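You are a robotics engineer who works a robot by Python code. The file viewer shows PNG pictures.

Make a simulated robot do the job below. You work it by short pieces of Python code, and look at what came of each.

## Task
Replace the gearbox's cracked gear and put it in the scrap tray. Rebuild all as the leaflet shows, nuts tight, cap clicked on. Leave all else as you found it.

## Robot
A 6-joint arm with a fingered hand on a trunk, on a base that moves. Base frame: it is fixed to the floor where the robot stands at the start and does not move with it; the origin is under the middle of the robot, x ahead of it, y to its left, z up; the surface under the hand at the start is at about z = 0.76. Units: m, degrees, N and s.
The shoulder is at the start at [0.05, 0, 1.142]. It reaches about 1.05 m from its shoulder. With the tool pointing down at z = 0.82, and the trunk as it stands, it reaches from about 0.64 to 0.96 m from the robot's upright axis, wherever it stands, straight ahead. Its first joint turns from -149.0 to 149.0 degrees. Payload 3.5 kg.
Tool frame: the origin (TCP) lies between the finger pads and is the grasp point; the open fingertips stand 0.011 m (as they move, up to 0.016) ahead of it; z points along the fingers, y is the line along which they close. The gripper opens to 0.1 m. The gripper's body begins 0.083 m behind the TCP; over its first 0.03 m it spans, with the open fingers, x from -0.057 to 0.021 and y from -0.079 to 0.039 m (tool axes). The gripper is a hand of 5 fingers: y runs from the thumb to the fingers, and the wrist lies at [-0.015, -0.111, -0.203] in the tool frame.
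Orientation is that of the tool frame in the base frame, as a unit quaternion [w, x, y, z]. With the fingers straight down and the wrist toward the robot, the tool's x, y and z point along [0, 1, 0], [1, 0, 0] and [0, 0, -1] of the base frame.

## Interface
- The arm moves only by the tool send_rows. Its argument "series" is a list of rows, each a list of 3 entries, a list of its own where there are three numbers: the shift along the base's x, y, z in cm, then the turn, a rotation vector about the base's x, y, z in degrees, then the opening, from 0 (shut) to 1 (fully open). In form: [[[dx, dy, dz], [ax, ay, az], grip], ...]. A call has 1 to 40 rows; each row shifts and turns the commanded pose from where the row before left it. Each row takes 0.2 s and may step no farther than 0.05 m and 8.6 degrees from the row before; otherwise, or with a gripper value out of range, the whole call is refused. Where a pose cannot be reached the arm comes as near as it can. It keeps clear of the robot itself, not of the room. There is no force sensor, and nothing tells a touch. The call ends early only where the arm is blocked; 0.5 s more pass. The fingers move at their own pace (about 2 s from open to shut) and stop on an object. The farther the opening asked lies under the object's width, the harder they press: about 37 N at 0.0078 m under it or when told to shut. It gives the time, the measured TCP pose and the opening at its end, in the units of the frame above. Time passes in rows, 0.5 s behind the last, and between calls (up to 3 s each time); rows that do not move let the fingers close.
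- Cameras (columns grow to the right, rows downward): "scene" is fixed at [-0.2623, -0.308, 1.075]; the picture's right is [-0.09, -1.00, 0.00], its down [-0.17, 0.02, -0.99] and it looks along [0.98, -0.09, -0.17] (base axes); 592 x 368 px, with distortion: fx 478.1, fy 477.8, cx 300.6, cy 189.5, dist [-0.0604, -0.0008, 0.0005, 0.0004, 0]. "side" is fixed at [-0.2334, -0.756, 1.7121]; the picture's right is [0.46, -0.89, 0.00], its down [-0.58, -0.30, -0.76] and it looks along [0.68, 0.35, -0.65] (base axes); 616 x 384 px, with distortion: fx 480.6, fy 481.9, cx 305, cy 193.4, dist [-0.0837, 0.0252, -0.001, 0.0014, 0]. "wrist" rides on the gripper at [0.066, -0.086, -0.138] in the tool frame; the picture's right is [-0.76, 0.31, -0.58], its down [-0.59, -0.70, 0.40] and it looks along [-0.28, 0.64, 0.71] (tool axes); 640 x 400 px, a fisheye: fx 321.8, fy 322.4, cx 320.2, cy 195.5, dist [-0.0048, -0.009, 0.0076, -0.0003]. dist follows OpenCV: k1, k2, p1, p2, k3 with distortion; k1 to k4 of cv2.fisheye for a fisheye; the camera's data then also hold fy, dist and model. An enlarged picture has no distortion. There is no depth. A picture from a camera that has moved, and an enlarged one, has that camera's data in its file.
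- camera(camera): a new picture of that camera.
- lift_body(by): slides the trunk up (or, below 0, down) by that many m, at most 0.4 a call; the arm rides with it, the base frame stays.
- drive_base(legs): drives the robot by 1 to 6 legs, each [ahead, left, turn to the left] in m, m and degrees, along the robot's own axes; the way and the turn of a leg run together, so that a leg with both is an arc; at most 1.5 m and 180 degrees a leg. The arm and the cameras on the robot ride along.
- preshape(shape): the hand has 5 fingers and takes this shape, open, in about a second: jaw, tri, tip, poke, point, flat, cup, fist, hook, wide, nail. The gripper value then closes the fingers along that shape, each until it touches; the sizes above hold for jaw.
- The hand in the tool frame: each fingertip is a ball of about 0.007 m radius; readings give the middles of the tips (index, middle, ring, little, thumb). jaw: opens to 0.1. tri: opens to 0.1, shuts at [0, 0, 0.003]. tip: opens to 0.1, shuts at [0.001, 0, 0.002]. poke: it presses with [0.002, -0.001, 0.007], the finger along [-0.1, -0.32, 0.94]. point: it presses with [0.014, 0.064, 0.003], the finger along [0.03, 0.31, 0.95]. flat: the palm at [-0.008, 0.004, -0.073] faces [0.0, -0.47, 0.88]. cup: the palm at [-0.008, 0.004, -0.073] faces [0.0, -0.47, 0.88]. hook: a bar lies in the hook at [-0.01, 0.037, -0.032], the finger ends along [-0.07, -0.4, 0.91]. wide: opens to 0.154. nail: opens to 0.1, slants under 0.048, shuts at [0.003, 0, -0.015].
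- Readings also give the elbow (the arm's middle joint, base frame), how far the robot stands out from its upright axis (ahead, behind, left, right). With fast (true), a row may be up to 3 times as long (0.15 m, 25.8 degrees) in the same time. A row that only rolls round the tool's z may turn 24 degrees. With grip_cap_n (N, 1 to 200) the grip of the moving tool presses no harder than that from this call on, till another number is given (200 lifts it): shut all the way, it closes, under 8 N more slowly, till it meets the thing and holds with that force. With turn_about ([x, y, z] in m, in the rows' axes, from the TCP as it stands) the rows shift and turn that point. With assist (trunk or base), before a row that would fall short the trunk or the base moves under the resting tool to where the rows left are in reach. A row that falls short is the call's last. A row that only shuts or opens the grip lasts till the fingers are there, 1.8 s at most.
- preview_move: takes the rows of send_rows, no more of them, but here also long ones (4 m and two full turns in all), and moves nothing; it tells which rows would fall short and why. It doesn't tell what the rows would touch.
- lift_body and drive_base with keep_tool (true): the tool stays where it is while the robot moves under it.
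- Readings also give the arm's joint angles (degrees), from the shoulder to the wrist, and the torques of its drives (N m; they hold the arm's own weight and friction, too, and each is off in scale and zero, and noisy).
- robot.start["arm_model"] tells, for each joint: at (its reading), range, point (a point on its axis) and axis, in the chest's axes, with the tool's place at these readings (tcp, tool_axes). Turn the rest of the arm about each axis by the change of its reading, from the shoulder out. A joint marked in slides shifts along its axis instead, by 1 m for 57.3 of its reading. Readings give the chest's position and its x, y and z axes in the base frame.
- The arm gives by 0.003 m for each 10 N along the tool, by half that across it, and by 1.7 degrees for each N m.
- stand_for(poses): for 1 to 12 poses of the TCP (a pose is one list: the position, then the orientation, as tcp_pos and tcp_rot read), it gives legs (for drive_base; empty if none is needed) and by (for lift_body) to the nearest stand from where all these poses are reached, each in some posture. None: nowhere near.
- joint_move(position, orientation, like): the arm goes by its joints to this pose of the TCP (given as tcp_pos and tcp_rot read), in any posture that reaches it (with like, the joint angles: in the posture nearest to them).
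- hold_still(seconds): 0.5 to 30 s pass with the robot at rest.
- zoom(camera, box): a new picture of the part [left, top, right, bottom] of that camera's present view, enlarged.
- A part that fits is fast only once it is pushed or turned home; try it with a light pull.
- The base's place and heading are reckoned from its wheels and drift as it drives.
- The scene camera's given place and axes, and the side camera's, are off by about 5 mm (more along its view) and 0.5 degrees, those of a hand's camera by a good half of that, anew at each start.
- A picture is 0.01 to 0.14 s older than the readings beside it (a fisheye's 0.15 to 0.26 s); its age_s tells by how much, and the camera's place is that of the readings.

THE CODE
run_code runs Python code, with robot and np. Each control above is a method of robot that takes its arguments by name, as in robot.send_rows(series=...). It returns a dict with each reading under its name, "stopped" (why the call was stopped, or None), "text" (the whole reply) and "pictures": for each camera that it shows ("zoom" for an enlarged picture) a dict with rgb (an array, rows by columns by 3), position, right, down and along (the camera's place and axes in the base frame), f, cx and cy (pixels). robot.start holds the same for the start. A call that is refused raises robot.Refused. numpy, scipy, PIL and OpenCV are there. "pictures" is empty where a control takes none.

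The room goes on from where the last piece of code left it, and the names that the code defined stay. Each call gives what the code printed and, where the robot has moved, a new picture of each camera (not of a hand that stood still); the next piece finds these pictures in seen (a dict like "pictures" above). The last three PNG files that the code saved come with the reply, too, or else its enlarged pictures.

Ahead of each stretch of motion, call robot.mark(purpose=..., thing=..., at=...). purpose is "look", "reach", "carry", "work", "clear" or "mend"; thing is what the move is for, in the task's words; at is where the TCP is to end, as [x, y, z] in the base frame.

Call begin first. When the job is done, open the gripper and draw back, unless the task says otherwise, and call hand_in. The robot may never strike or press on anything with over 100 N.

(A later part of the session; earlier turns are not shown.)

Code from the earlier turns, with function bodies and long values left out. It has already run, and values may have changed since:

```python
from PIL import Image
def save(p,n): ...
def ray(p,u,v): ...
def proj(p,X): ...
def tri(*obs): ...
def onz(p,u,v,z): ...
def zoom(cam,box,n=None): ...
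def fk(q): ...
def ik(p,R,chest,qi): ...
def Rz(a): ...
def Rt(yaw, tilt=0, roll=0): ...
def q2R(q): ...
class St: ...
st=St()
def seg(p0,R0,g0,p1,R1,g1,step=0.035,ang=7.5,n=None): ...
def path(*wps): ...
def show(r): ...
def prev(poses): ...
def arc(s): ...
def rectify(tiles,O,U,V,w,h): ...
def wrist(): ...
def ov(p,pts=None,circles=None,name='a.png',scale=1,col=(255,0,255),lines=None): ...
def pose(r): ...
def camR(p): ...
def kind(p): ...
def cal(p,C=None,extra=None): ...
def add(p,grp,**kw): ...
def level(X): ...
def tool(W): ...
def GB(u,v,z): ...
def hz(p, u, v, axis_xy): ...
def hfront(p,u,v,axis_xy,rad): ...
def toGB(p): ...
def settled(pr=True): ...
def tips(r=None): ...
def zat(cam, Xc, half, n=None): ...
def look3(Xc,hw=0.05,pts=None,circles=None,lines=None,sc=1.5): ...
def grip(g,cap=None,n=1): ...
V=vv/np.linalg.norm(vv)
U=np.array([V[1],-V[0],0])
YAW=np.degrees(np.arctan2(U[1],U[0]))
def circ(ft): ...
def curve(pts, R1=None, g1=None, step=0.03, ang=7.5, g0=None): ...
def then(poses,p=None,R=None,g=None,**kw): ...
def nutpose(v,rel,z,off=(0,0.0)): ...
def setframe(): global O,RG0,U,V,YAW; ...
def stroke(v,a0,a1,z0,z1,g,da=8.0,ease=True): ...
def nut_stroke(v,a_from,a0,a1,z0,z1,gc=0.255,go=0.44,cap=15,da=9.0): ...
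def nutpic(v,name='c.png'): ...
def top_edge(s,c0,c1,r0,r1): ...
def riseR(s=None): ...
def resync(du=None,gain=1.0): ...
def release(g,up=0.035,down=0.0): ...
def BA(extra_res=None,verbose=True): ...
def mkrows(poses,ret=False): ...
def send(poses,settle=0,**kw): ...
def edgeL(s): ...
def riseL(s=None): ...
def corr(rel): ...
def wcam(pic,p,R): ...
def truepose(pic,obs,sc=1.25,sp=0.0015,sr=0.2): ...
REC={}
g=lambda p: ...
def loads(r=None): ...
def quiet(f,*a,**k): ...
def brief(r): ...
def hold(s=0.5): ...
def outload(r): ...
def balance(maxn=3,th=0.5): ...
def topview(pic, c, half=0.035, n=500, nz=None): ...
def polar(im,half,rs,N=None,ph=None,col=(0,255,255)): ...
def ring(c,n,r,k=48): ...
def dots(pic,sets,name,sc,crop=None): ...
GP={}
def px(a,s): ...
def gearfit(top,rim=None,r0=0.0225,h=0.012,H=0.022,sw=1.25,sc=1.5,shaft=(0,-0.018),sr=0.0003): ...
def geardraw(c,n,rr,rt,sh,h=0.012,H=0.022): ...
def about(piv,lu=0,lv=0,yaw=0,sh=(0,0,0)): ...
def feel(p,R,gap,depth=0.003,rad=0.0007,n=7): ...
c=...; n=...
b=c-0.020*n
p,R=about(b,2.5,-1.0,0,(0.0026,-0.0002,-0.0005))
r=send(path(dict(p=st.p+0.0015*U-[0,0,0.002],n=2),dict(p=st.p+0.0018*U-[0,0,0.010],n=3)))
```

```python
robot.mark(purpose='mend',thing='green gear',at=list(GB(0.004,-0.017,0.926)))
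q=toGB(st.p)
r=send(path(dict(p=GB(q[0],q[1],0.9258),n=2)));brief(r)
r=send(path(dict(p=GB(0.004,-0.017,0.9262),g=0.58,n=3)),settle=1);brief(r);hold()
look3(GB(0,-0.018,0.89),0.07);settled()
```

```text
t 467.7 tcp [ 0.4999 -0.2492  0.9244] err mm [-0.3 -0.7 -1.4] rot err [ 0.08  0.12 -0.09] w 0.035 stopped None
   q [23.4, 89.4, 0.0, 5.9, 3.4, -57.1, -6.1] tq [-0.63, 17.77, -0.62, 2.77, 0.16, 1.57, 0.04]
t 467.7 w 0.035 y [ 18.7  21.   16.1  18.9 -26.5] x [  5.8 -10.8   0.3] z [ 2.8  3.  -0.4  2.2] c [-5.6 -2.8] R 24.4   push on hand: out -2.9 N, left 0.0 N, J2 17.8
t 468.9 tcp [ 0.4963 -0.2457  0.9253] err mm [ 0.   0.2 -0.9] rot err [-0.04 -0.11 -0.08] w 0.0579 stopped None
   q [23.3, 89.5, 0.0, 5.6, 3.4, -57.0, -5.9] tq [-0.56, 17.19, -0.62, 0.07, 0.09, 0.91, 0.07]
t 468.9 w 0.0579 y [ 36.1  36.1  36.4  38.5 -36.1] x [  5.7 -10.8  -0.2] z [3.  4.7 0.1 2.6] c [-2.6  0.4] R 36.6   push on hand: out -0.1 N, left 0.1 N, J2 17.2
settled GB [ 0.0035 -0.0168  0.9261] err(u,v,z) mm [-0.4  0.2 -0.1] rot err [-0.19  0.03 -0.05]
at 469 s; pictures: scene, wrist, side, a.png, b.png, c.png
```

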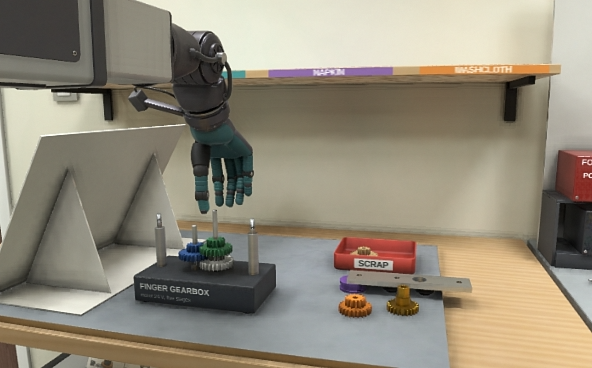

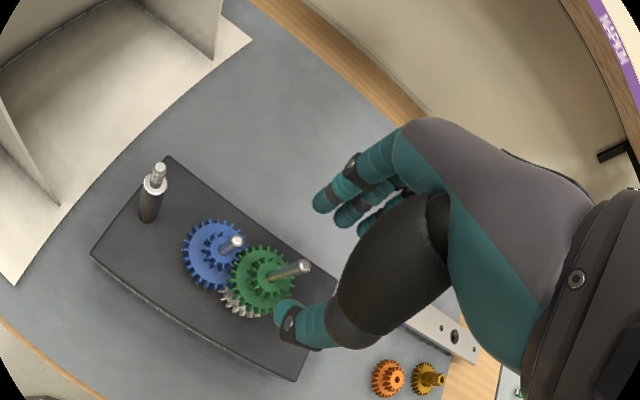

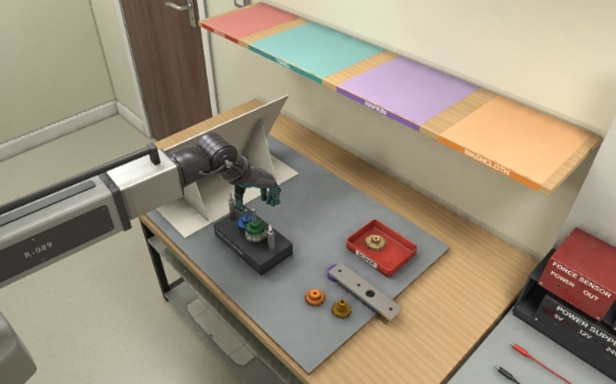

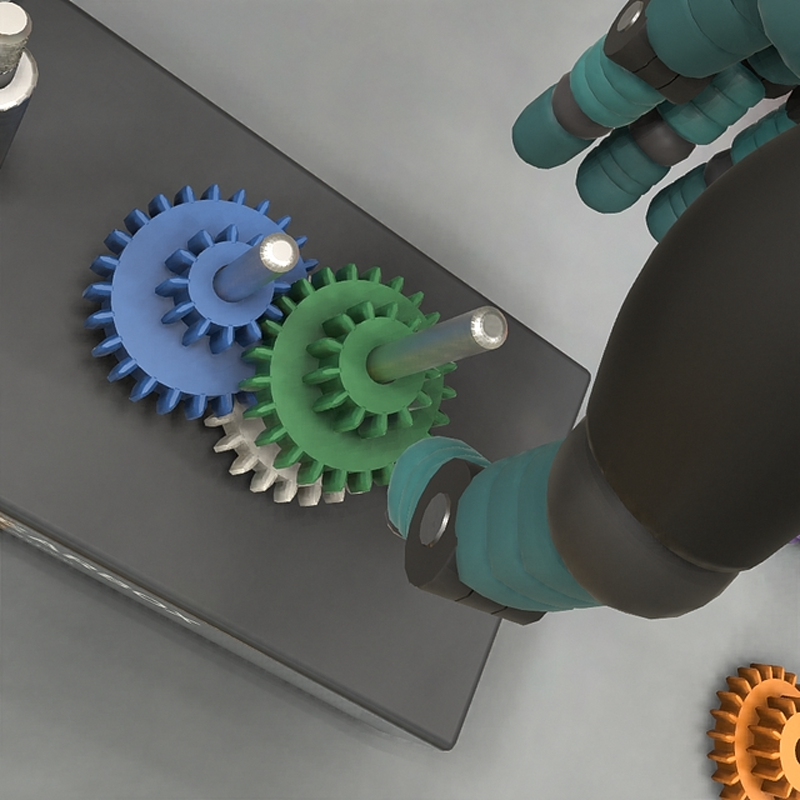

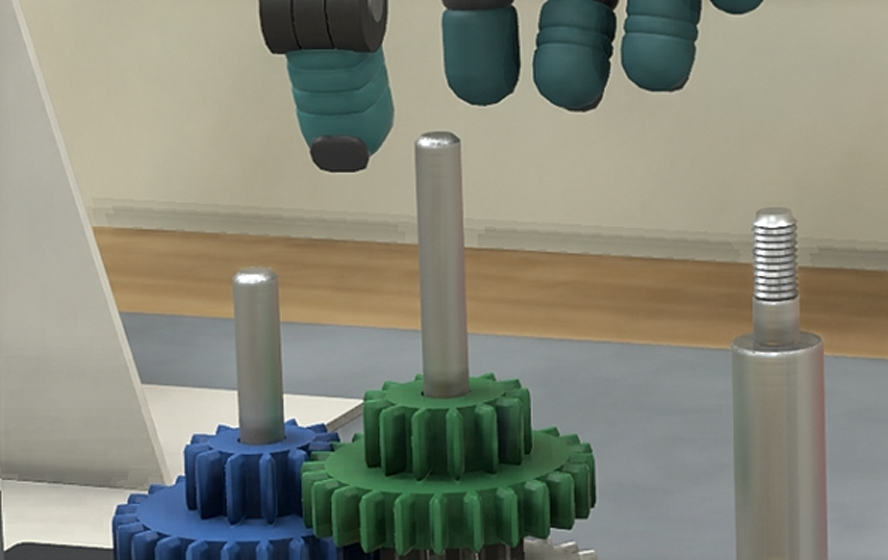

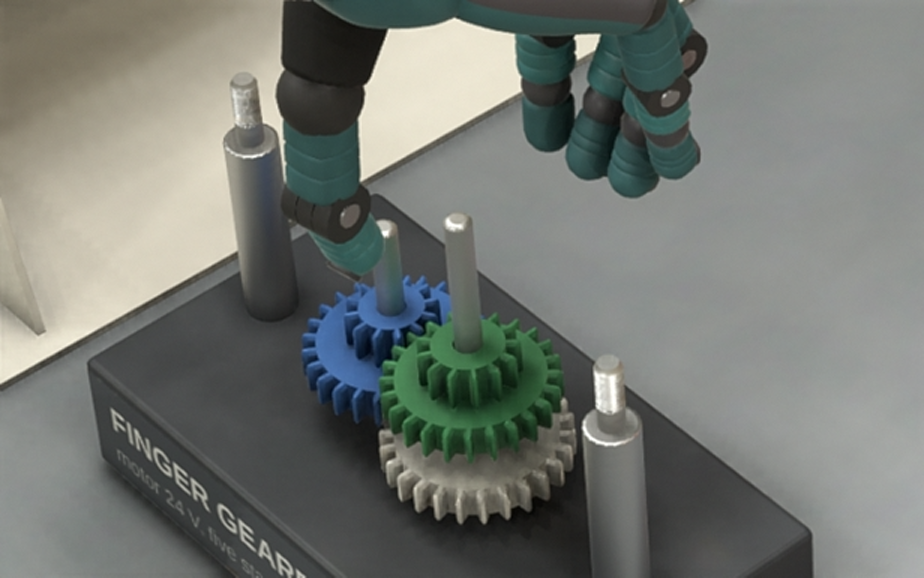

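```python
look3(GB(0,-0.005,0.856),0.045,circles=[(GB(0,0.018,0.8577),0.0043),(GB(0,-0.018,0.8467+0.022),0.0043),(GB(0,-0.018,0.8567),0.0213),(GB(0,-0.018,0.8347),0.0233)])
b=topview(st.zw,GB(0,-0.018,0.8687),0.02,600)
Image.fromarray(polar(b,0.02,[0.018],13,0)).save('c.png')
```

```text
at 469 s; pictures: a.png, b.png, c.png
```

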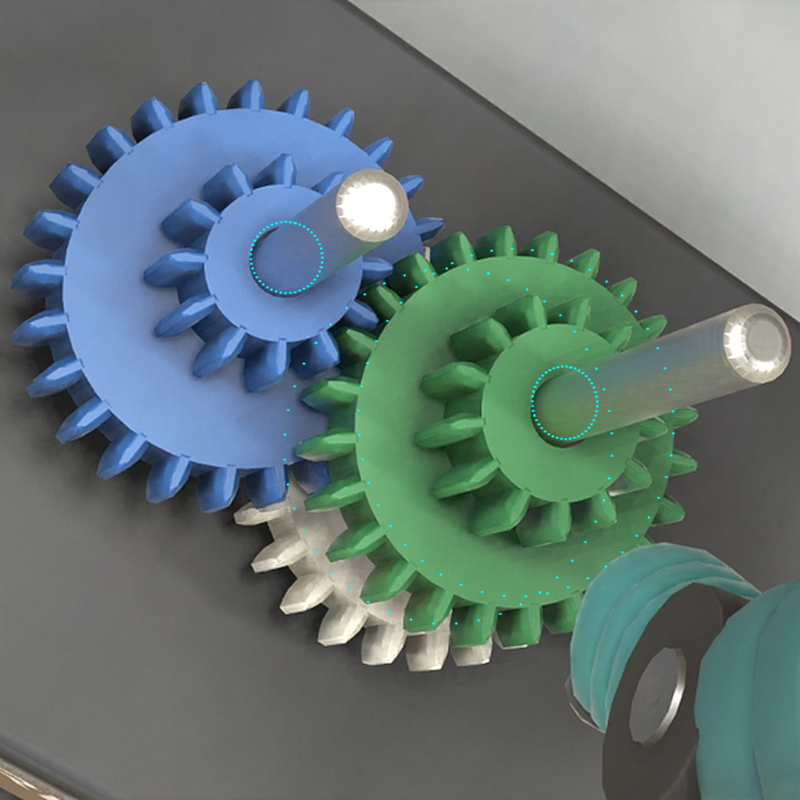

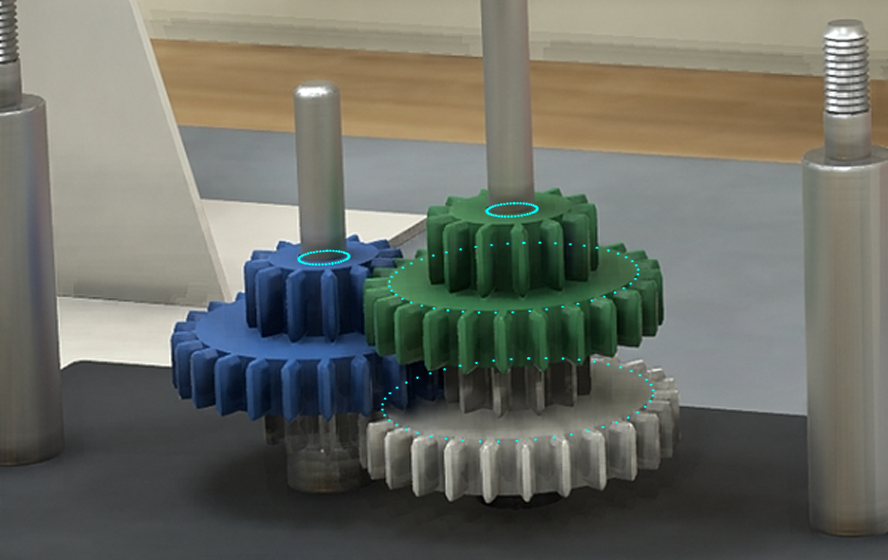

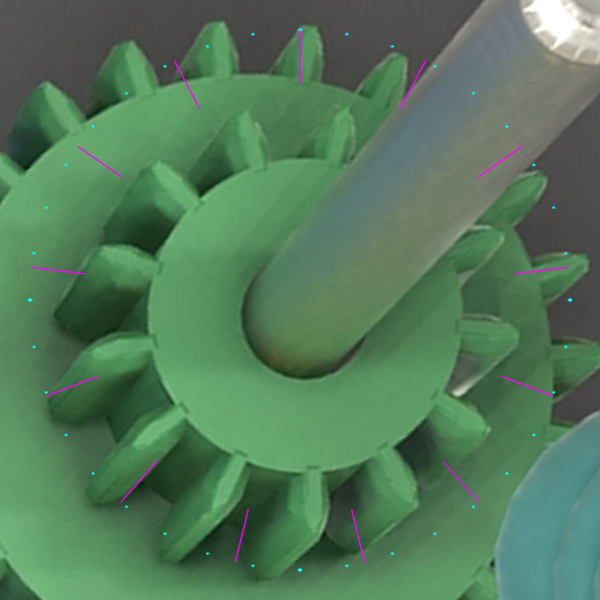

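```python
u,v,_=GP['orange'];q=toGB(st.p)
RJ2=Rt(YAW,tilt=1.7)
robot.mark(purpose='reach',thing='orange gear',at=list(GB(u+0.0025,v+0.0025,0.7837)))
P=curve([GB(q[0],-0.05,0.945),GB(0.0,-0.14,0.945),GB(u+0.0025,v+0.0025,0.90),GB(u+0.0025,v+0.0025,0.81)],R1=RJ2,g1=0.6,step=0.035)
print(np.array([toGB(p[0]) for p in P]).round(3))
r=send(P);hold()
st.zw=zat('wrist',GB(u,v,0.794),0.05);ov(st.zw,None,[(GB(u,v,0.7948),0.0043)],'a.png',1.25);settled()
b=topview(st.zw,GB(u,v,0.7828),0.032,700)
Image.fromarray(polar(b,0.032,[0.030],23,5.85)).save('c.png')
```

```text
[[ 0.004 -0.031  0.934]
 [ 0.004 -0.051  0.942]
 [ 0.003 -0.077  0.945]
 [ 0.002 -0.106  0.945]
 [ 0.    -0.137  0.94 ]
 [-0.    -0.168  0.931]
 [-0.001 -0.197  0.918]
 [-0.002 -0.222  0.899]
 [-0.002 -0.235  0.873]
 [-0.002 -0.237  0.848]
 [-0.002 -0.237  0.826]
 [-0.002 -0.237  0.81 ]]
t 472.2 tcp [ 0.4178 -0.4513  0.8083] err mm [ 0.3  0.5 -1.7] rot err [ 0.01 -0.19 -0.03] w 0.0602 stopped None
   q [44.5, 77.5, 0.0, 8.1, 22.7, -43.8, -36.9] tq [-0.65, 18.59, -0.63, -5.81, 0.32, 0.87, 0.07]
settled GB [-0.0021 -0.2359  0.8095] err(u,v,z) mm [-0.3  1.5 -0.5] rot err [-0.08 -0.15 -0.  ]
at 473 s; pictures: scene, wrist, side, a.png, c.png
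```

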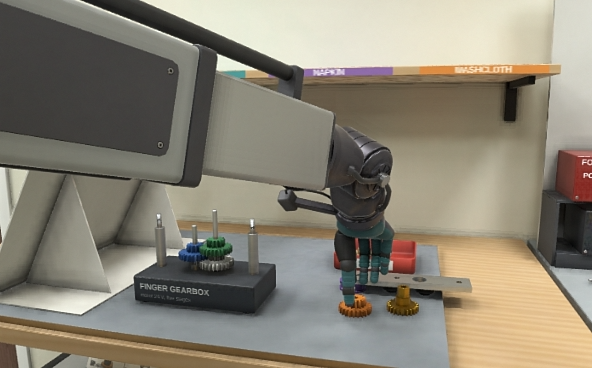

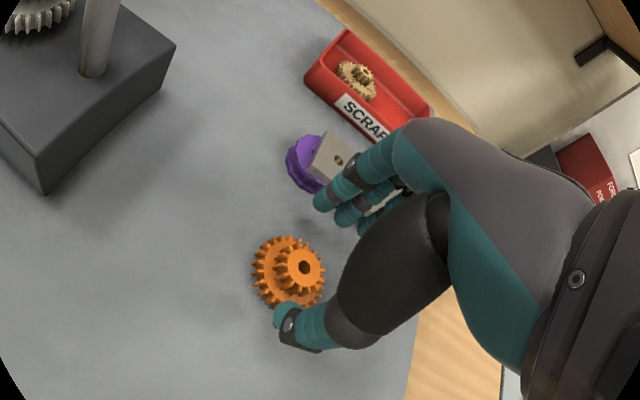

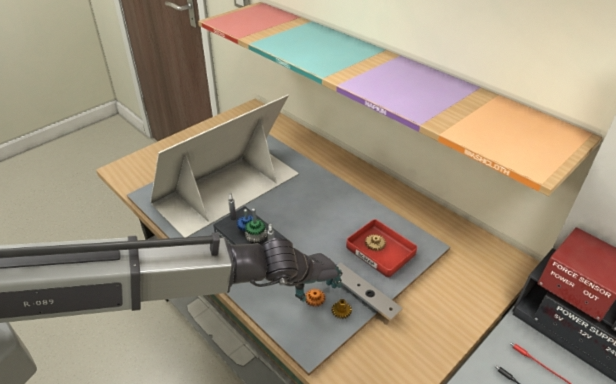

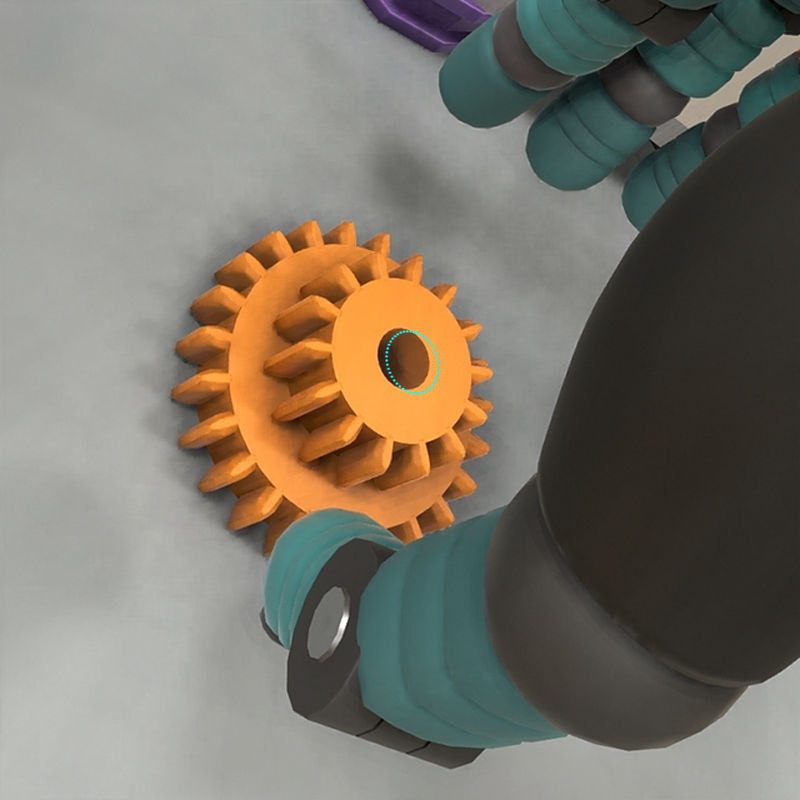

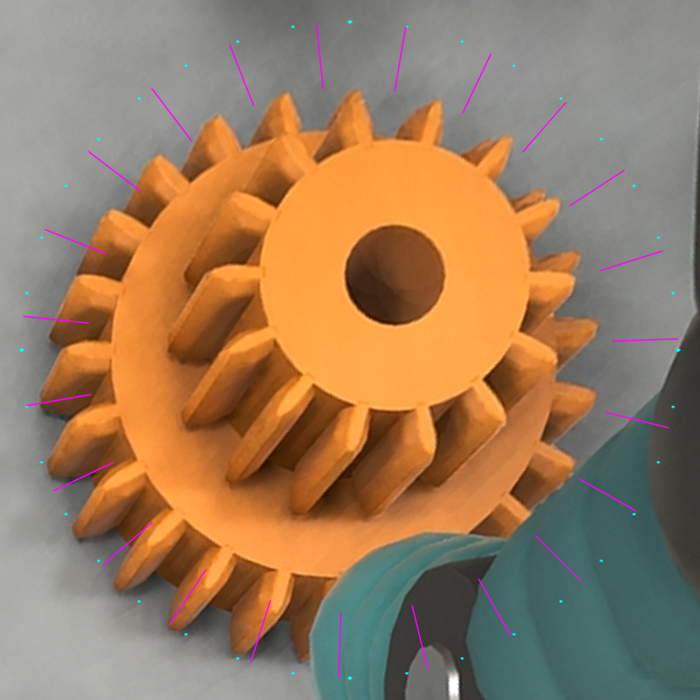

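```python
q=toGB(st.p)
r=send(path(dict(p=GB(q[0],q[1],0.792),step=0.01),dict(p=GB(q[0],q[1],0.7836),step=0.005)))
r=quiet(grip,0.22,cap=5); brief(r)
r=hold(0.5); brief(r);settled()
REC['orange_grip']=zat('wrist',GB(u,v,0.79),0.05)
robot.mark(purpose='carry',thing='orange gear',at=list(GB(0.0025,0.0195,0.869)))
r=send(path(dict(p=st.p+[0,0,0.02],step=0.01)));brief(r)
if r['width']>0.032:
    P=curve([GB(u+0.002,v+0.003,0.90),GB(0,-0.15,0.95),GB(0.002,0.0,0.953),GB(0.0028,0.0195,0.945),GB(0.0028,0.0195,0.9035)],R1=Rt(YAW-4.5,tilt=0.7),step=0.036)
    print(np.array([toGB(p[0]) for p in P]).round(3))
    r=send(P);brief(r)
hold()
look3(GB(0,0.018,0.895),0.05,circles=[(GB(0,0.018,0.9125),0.0043)]);settled()
```

```text
t 473.9 tcp [ 0.4185 -0.4513  0.7858] err mm [1.  0.5 2.2] rot err [-0.03  0.06 -0.1 ] w 0.0605 stopped None
   q [44.4, 75.4, 0.0, 8.4, 23.4, -41.9, -37.9] tq [-1.71, 14.55, -0.51, -5.22, 0.17, 0.49, 0.09]
t 475.0 w 0.0436 y [ 24.2  25.9  20.   22.2 -33.5] x [  5.4 -10.1  -0.2] z [4.6 3.9 0.1 2.1] c [-5.5 -3.9] R 30.1   push on hand: out 0.0 N, left -0.0 N, J2 16.2
t 475.5 w 0.0374 y [ 24.2  25.9  17.5  20.3 -33.5] x [  5.4 -10.1  -0.2] z [4.6 3.9 0.4 2.1] c [-5.5 -3.9] R 30.1   push on hand: out 0.5 N, left -0.2 N, J2 15.4
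settled GB [-0.0015 -0.2374  0.7854] err(u,v,z) mm [0.3 0.  1.8] rot err [-0.06  0.01 -0.08]
t 476.3 tcp [ 0.42   -0.4506  0.8032] err mm [ 2.5  1.2 -0.4] rot err [-0.15 -0.17 -0.1 ] w 0.0364 stopped None
   q [44.4, 77.1, 0.0, 8.1, 22.7, -43.3, -36.9] tq [-1.02, 18.04, -0.65, -5.66, 0.36, 0.86, 0.05]
t 476.3 w 0.0364 y [ 23.8  25.3  17.5  20.3 -33.5] x [  6.2 -11.4  -0.2] z [3.7 4.  0.4 2.1] c [-5. -4.] R 29.9   push on hand: out 0.3 N, left -0.6 N, J2 18.0
[[-0.002 -0.237  0.821]
 [-0.002 -0.237  0.843]
 [-0.002 -0.236  0.869]
 [-0.002 -0.225  0.897]
 [-0.001 -0.202  0.92 ]
 [-0.001 -0.172  0.935]
 [ 0.    -0.138  0.945]
 [ 0.001 -0.103  0.95 ]
 [ 0.001 -0.069  0.952]
 [ 0.002 -0.037  0.952]
 [ 0.002 -0.007  0.951]
 [ 0.003  0.017  0.942]
 [ 0.003  0.02   0.92 ]
 [ 0.003  0.02   0.904]]
t 479.6 tcp [ 0.5076 -0.2105  0.9031] err mm [ 0.2  0.6 -0.4] rot err [-0.33 -0.31  0.11] w 0.0363 stopped None
   q [18.5, 86.0, 0.0, 4.3, -4.5, -48.2, 7.0] tq [-0.92, 15.41, -0.68, -1.06, -0.1, 0.86, 0.07]
t 479.6 w 0.0363 y [ 23.8  25.3  17.5  20.3 -33.5] x [  6.2 -11.4  -0.2] z [3.7 4.  0.4 2.1] c [-5. -4.] R 29.9   push on hand: out -0.5 N, left -0.4 N, J2 15.4
settled GB [0.0013 0.0205 0.9028] err(u,v,z) mm [-1.5  1.  -0.7] rot err [-0.35 -0.03  0.07]
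at 480 s; pictures: scene, wrist, side, a.png, b.png, c.png
```

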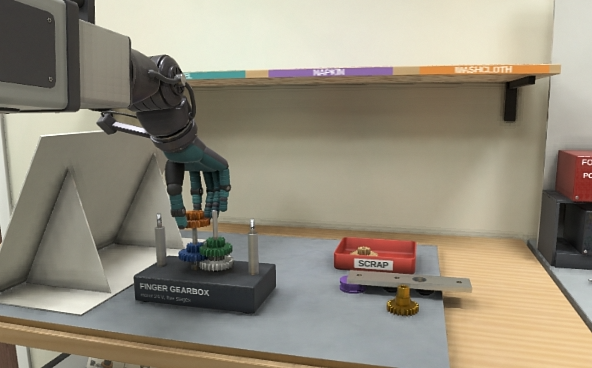

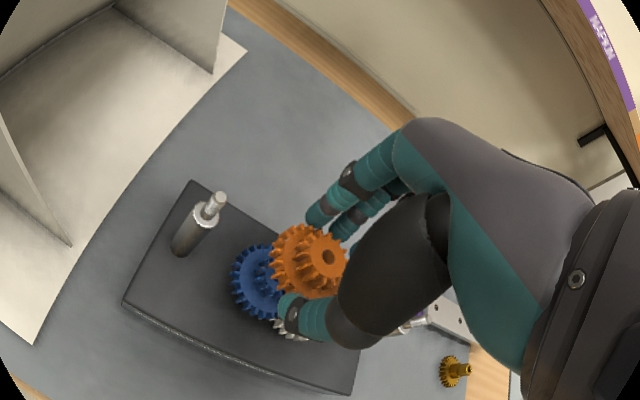

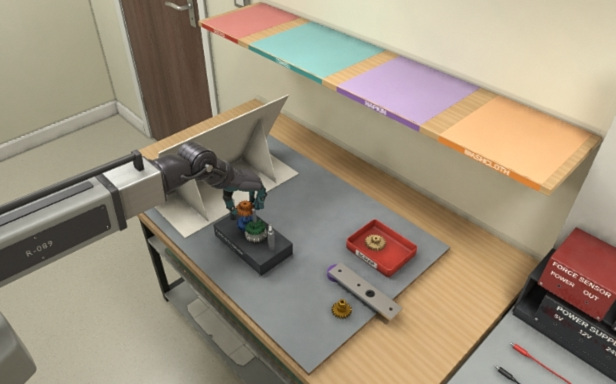

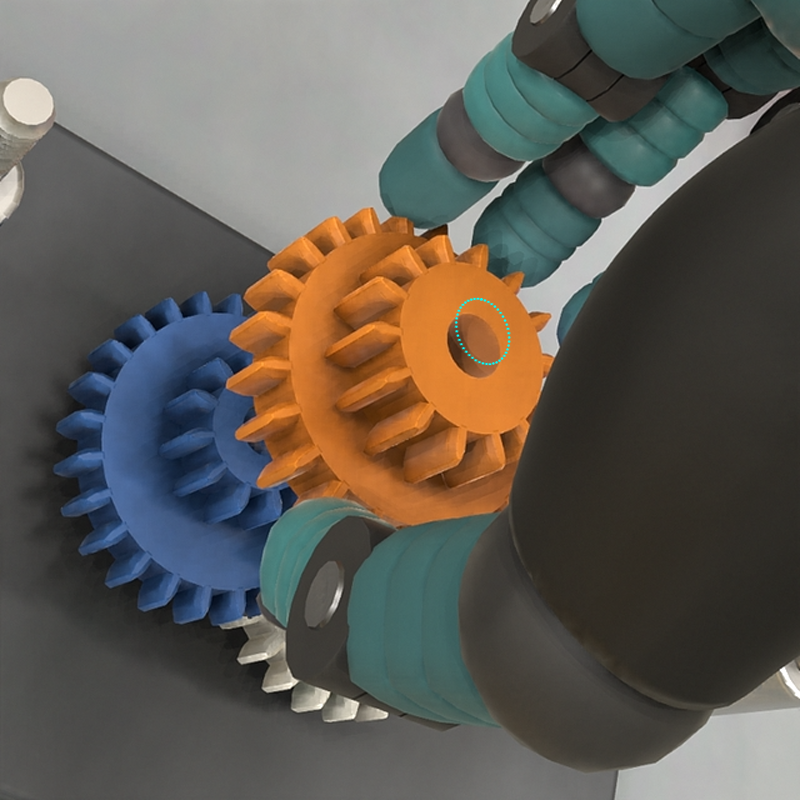

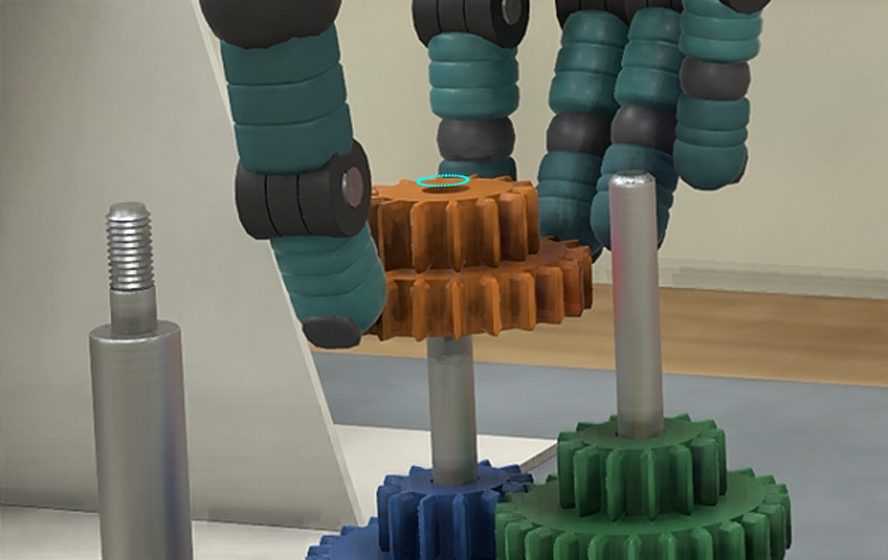

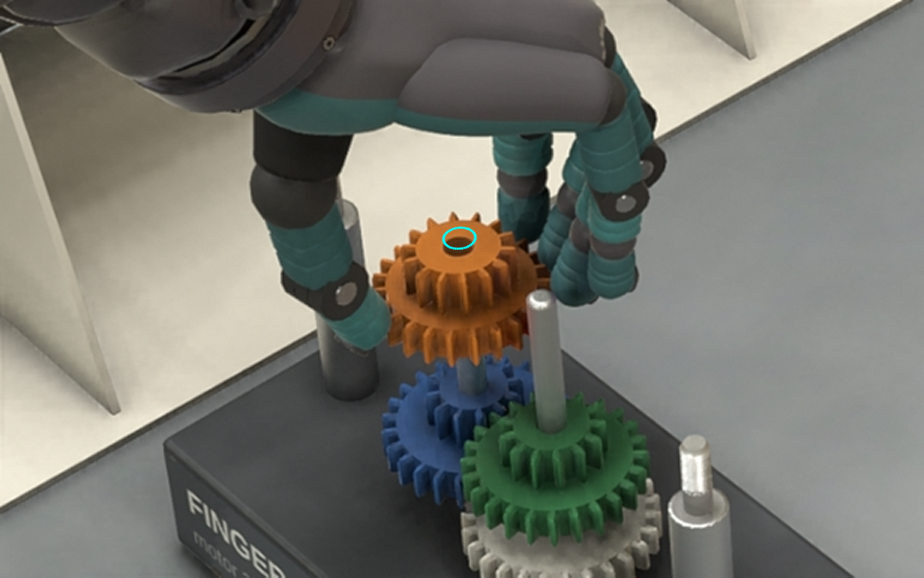

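```python
st.zw=truepose(st.zw,[(GB(0,0.08,0.9051),(28,101))])
c,n=gearfit({'w':(474,346),'s':(446,189),'d':(458,247)},{'w':[(289,360),(293,315),(310,277),(335,250),(365,236),(400,233),(297,410),(313,450),(345,490),(385,520),(490,515)]},r0=0.0203,shaft=(0,0.018))
geardraw(c,n,0.0203,0.0246,(0,0.018,0.8882))
```

```text
true GB [0.0021 0.0197 0.903 ] true-cmd mm [-0.7  0.2 -0.5] res [-0.  0.]
top bore GB [-0.0011  0.0169  0.9111] [0.0003, 0.0001, 0.0004]
top [-0.0016  0.0166  0.9112] lean(u,v) deg [1.2 1.3] r 0.0205 bottom [-0.002   0.0161  0.8892] off mm [-2.  -1.9] wrist off [-0.4 -0.3 -0.1] cost 2.8
at 480 s; pictures: a.png, b.png, c.png
```

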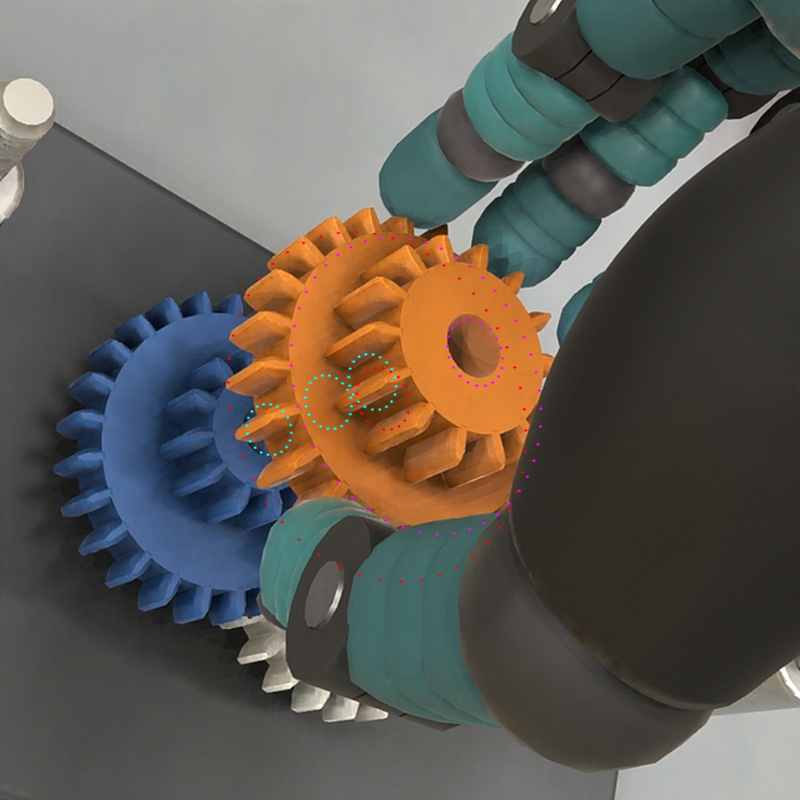

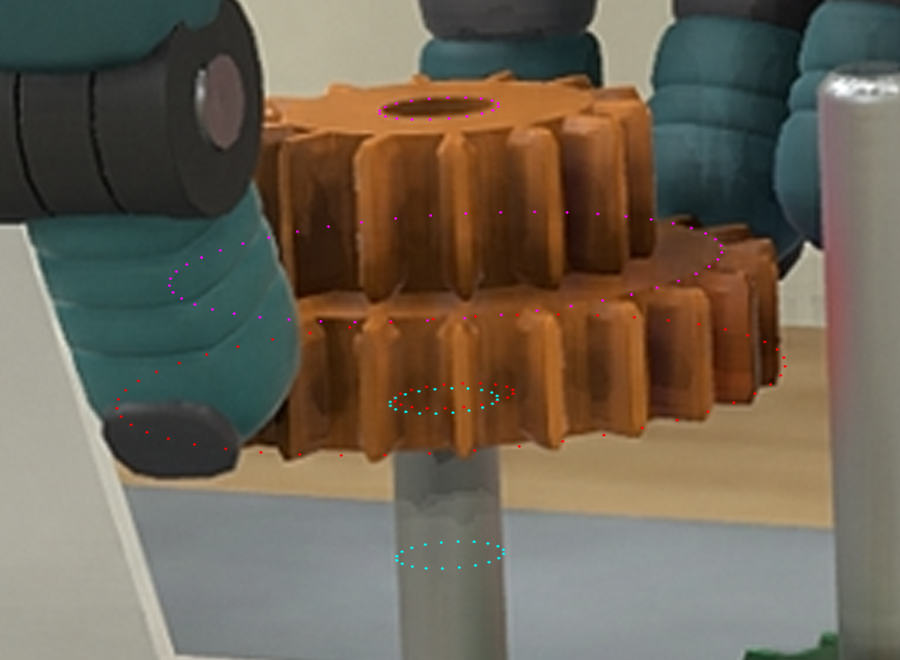

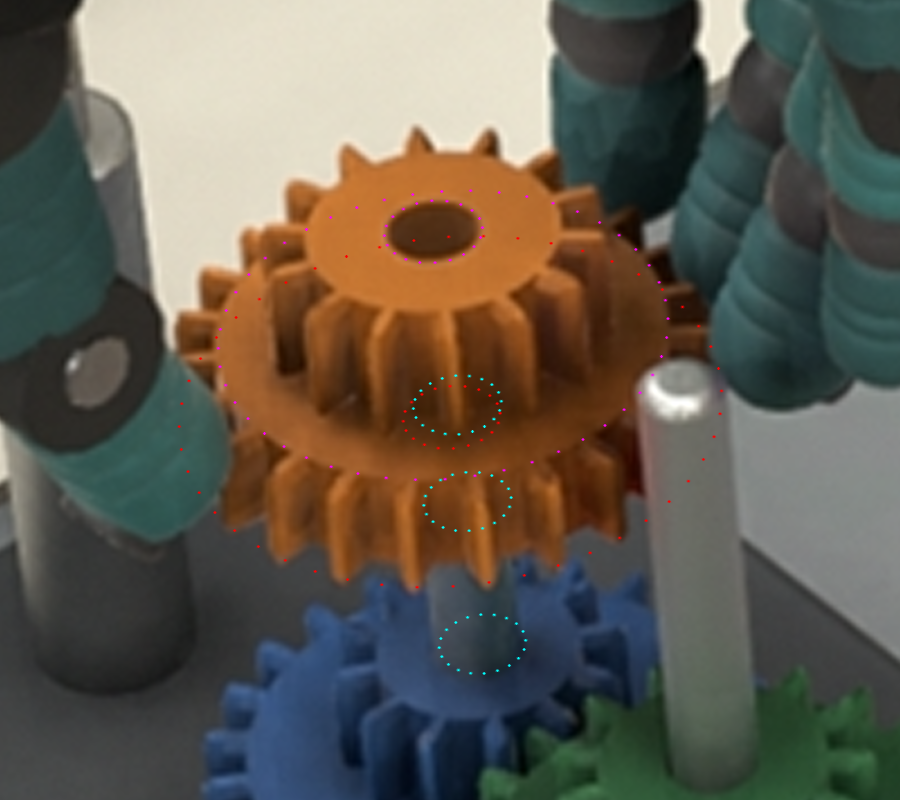

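```python
b=c-0.022*n
p,R=about(b,-0.5,-0.5,0,(0.0016,0.0017,0))
P=[(p+[0,0,0.0003],R,st.g)]
P+=[(p-[0,0,0.0005],R,st.g)]+feel(p,R,0.0003,depth=0.0038,rad=0.0006,n=6)[2:]
r=send(P);brief(r);hold()
look3(GB(0,0.018,0.89),0.05,circles=[(GB(0,0.018,0.907),0.0043)]);settled()
b=topview(st.zw,GB(0,0.018,0.895),0.032,700)
Image.fromarray(polar(b,0.032,[0.030],23,5.85)).save('c.png')
```

```text
t 482.2 tcp [ 0.5094 -0.2095  0.8981] err mm [ 0.1  0.6 -1.4] rot err [-0.04  0.04  0.02] w 0.0364 stopped None
   q [18.6, 85.6, 0.0, 4.4, -3.7, -47.6, 6.9] tq [-0.7, 16.84, -0.46, -0.69, -0.02, 1.22, 0.07]
t 482.2 w 0.0364 y [ 23.   25.3  17.5  20.3 -33.5] x [  5.5 -11.4  -0.2] z [4.2 4.  0.4 2.1] c [-6.8 -4.3] R 29.9   push on hand: out -1.1 N, left -0.1 N, J2 16.8
settled GB [0.0049 0.0218 0.8979] err(u,v,z) mm [ 0.6  0.8 -1.6] rot err [-0.05  0.05  0.15]
at 483 s; pictures: scene, wrist, side, a.png, b.png, c.png
```

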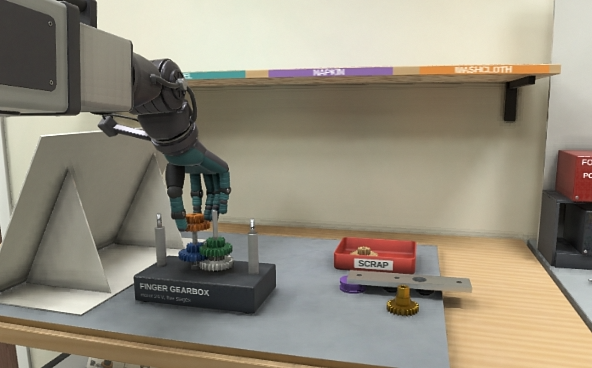

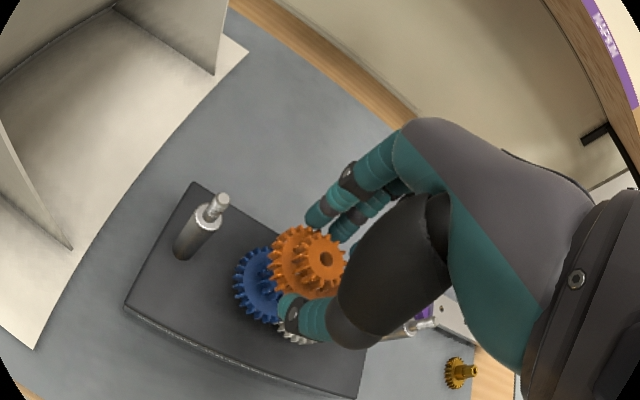

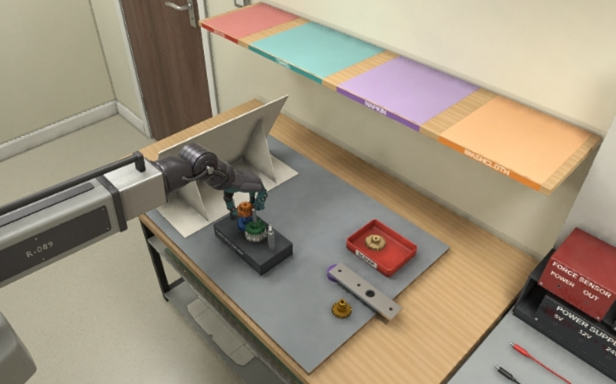

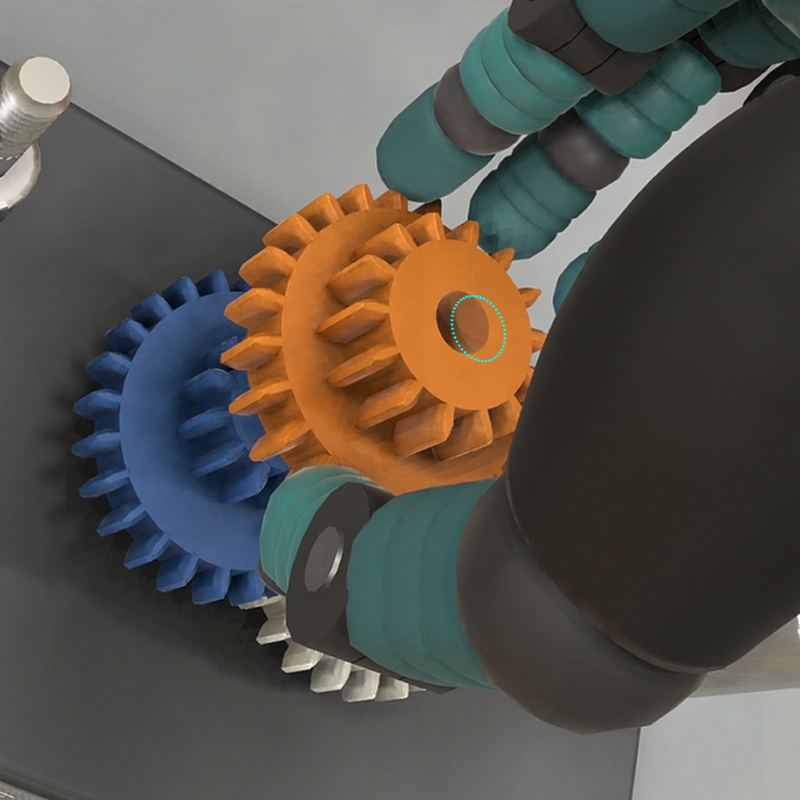

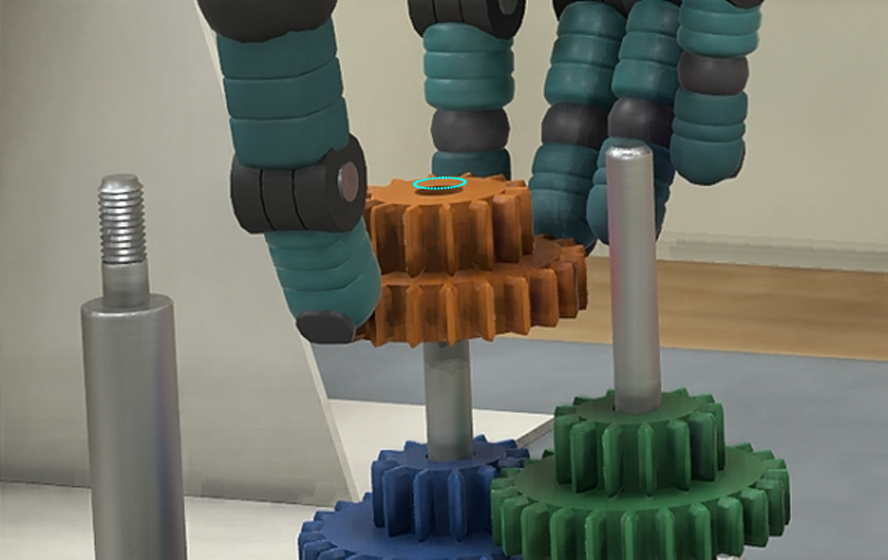

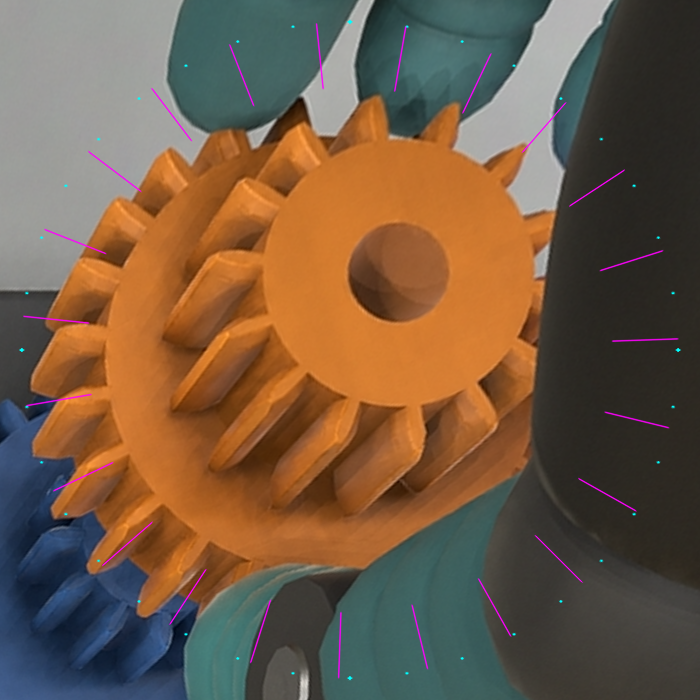

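```python
p=st.p-0.0005*U-0.0003*V
r=send(path(dict(p=p-[0,0,0.010],step=0.0035)));brief(r)
if r['joint torques'][1]>14.8:
    r=send(path(dict(p=p-[0,0,0.0245],step=0.0035)));brief(r)
hold()
look3(GB(0,0.005,0.87),0.05,circles=[(GB(0,0.018,0.8797),0.0043)]);settled()
```

```text
t 483.6 tcp [ 0.5098 -0.2103  0.8896] err mm [ 1.1 -0.1  0.1] rot err [-0.14 -0.02  0.02] w 0.0379 stopped None
   q [18.6, 84.7, 0.0, 4.4, -3.8, -46.7, 7.0] tq [-0.94, 16.64, -0.65, -2.61, 0.0, 1.12, 0.06]
t 483.6 w 0.0379 y [ 23.   25.   17.5  20.3 -33.5] x [ 5.5 -9.9 -0.2] z [4.2 3.5 0.4 2.1] c [-5.9 -4.4] R 29.7   push on hand: out 0.4 N, left -0.4 N, J2 16.6
t 485.1 tcp [ 0.5085 -0.2092  0.8764] err mm [-0.2  1.   1.4] rot err [-0.14 -0.02  0.02] w 0.0308 stopped None
   q [18.6, 83.3, 0.0, 4.5, -3.8, -45.3, 7.0] tq [-0.69, 15.48, -0.67, -2.1, -0.01, 0.96, 0.06]
t 485.1 w 0.0308 y [ 18.9  19.3  14.8  18.6 -27.3] x [  5.2 -11.6  -0.3] z [3.5 2.7 0.  2.2] c [-3.7 -3.5] R 24.1   push on hand: out -0.9 N, left -0.1 N, J2 15.5
settled GB [0.0044 0.0211 0.8768] err(u,v,z) mm [0.6 0.4 1.8] rot err [-0.16 -0.02  0.14]
at 486 s; pictures: scene, wrist, side, a.png, b.png, c.png
```

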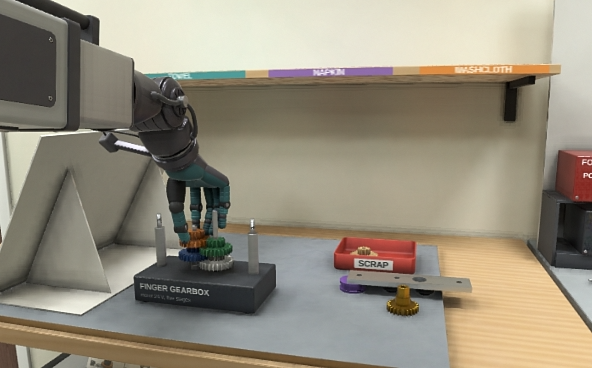

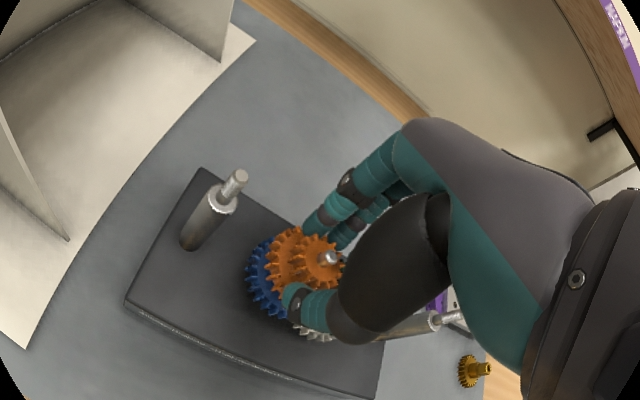

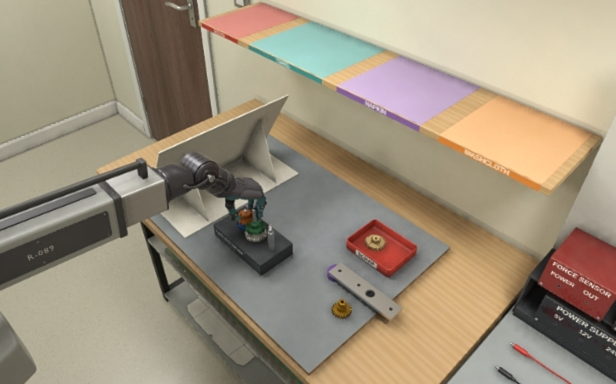

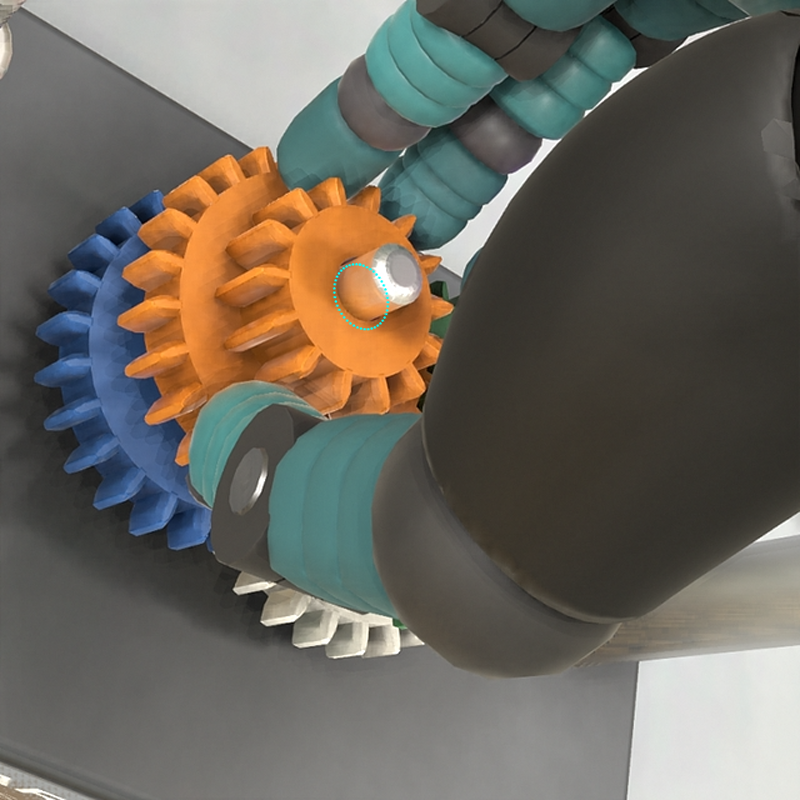

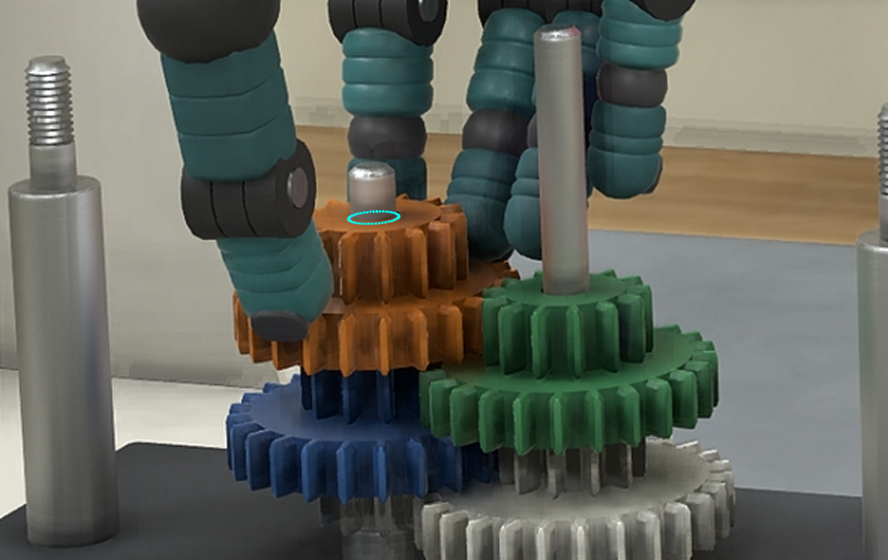

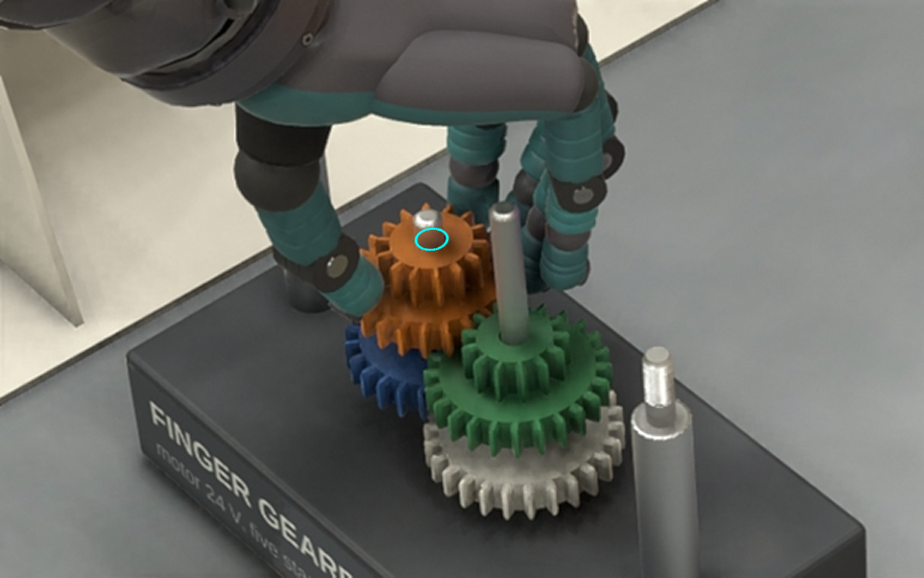

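```python
robot.mark(purpose='clear',thing='orange gear',at=list(np.r_[st.p[:2],0.91]))
r=send([(st.p+[0,0,0.002],st.R,st.g),(st.p+[0,0,0.003],st.R,0.5)]);brief(r)
r=send(path(dict(p=np.r_[st.p[:2],0.912],step=0.014)));hold()
look3(GB(0,0.005,0.87),0.045,circles=[(GB(0,0.018,0.8797),0.0043),(GB(0,-0.018,0.8687),0.0043)]);settled()
b=topview(st.zw,GB(0,0.018,0.8797),0.02,600)
Image.fromarray(polar(b,0.02,[0.0185],14,0)).save('a.png')
y0=GB(0.016,-0.309,0.8103)
zs=zat('scene',y0-[0,0,0.02],0.08);zd=zat('side',y0-[0,0,0.02],0.125)
cs=[(y0,0.0043),(y0-[0,0,0.0275],0.0193),(y0-[0,0,0.015],0.011)]
ov(zs,None,cs,'b.png',1.5);ov(zd,None,cs,'c.png',1.5);pass
```

```text
t 486.5 tcp [ 0.5089 -0.2104  0.8778] err mm [ 0.2 -0.2 -0.2] rot err [-0.04  0.04  0.02] w 0.0489 stopped None
   q [18.6, 83.5, 0.0, 4.5, -3.8, -45.5, 7.0] tq [-0.79, 16.93, -0.78, -2.55, -0.02, 1.06, 0.03]
t 486.5 w 0.0489 y [ 31.   31.   29.4  31.5 -31.8] x [  6.2 -11.3   0.2] z [3.7 4.4 1.2 3.5] c [-2.6  0.1] R 32.1   push on hand: out -0.3 N, left -0.2 N, J2 16.9
t 487.5 tcp [ 0.5091 -0.2095  0.9123] err mm [0.4 0.7 0.3] rot err [-0.04  0.04  0.02] w 0.051 stopped None
   q [18.6, 86.9, 0.0, 4.3, -3.6, -48.9, 6.7] tq [-0.54, 16.57, -0.6, -0.9, 0.03, 1.01, 0.02]
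settled GB [0.0043 0.0198 0.9113] err(u,v,z) mm [ 0.5 -1.  -0.7] rot err [-0.02  0.15  0.07]
at 488 s; pictures: scene, wrist, side, a.png, b.png, c.png
```

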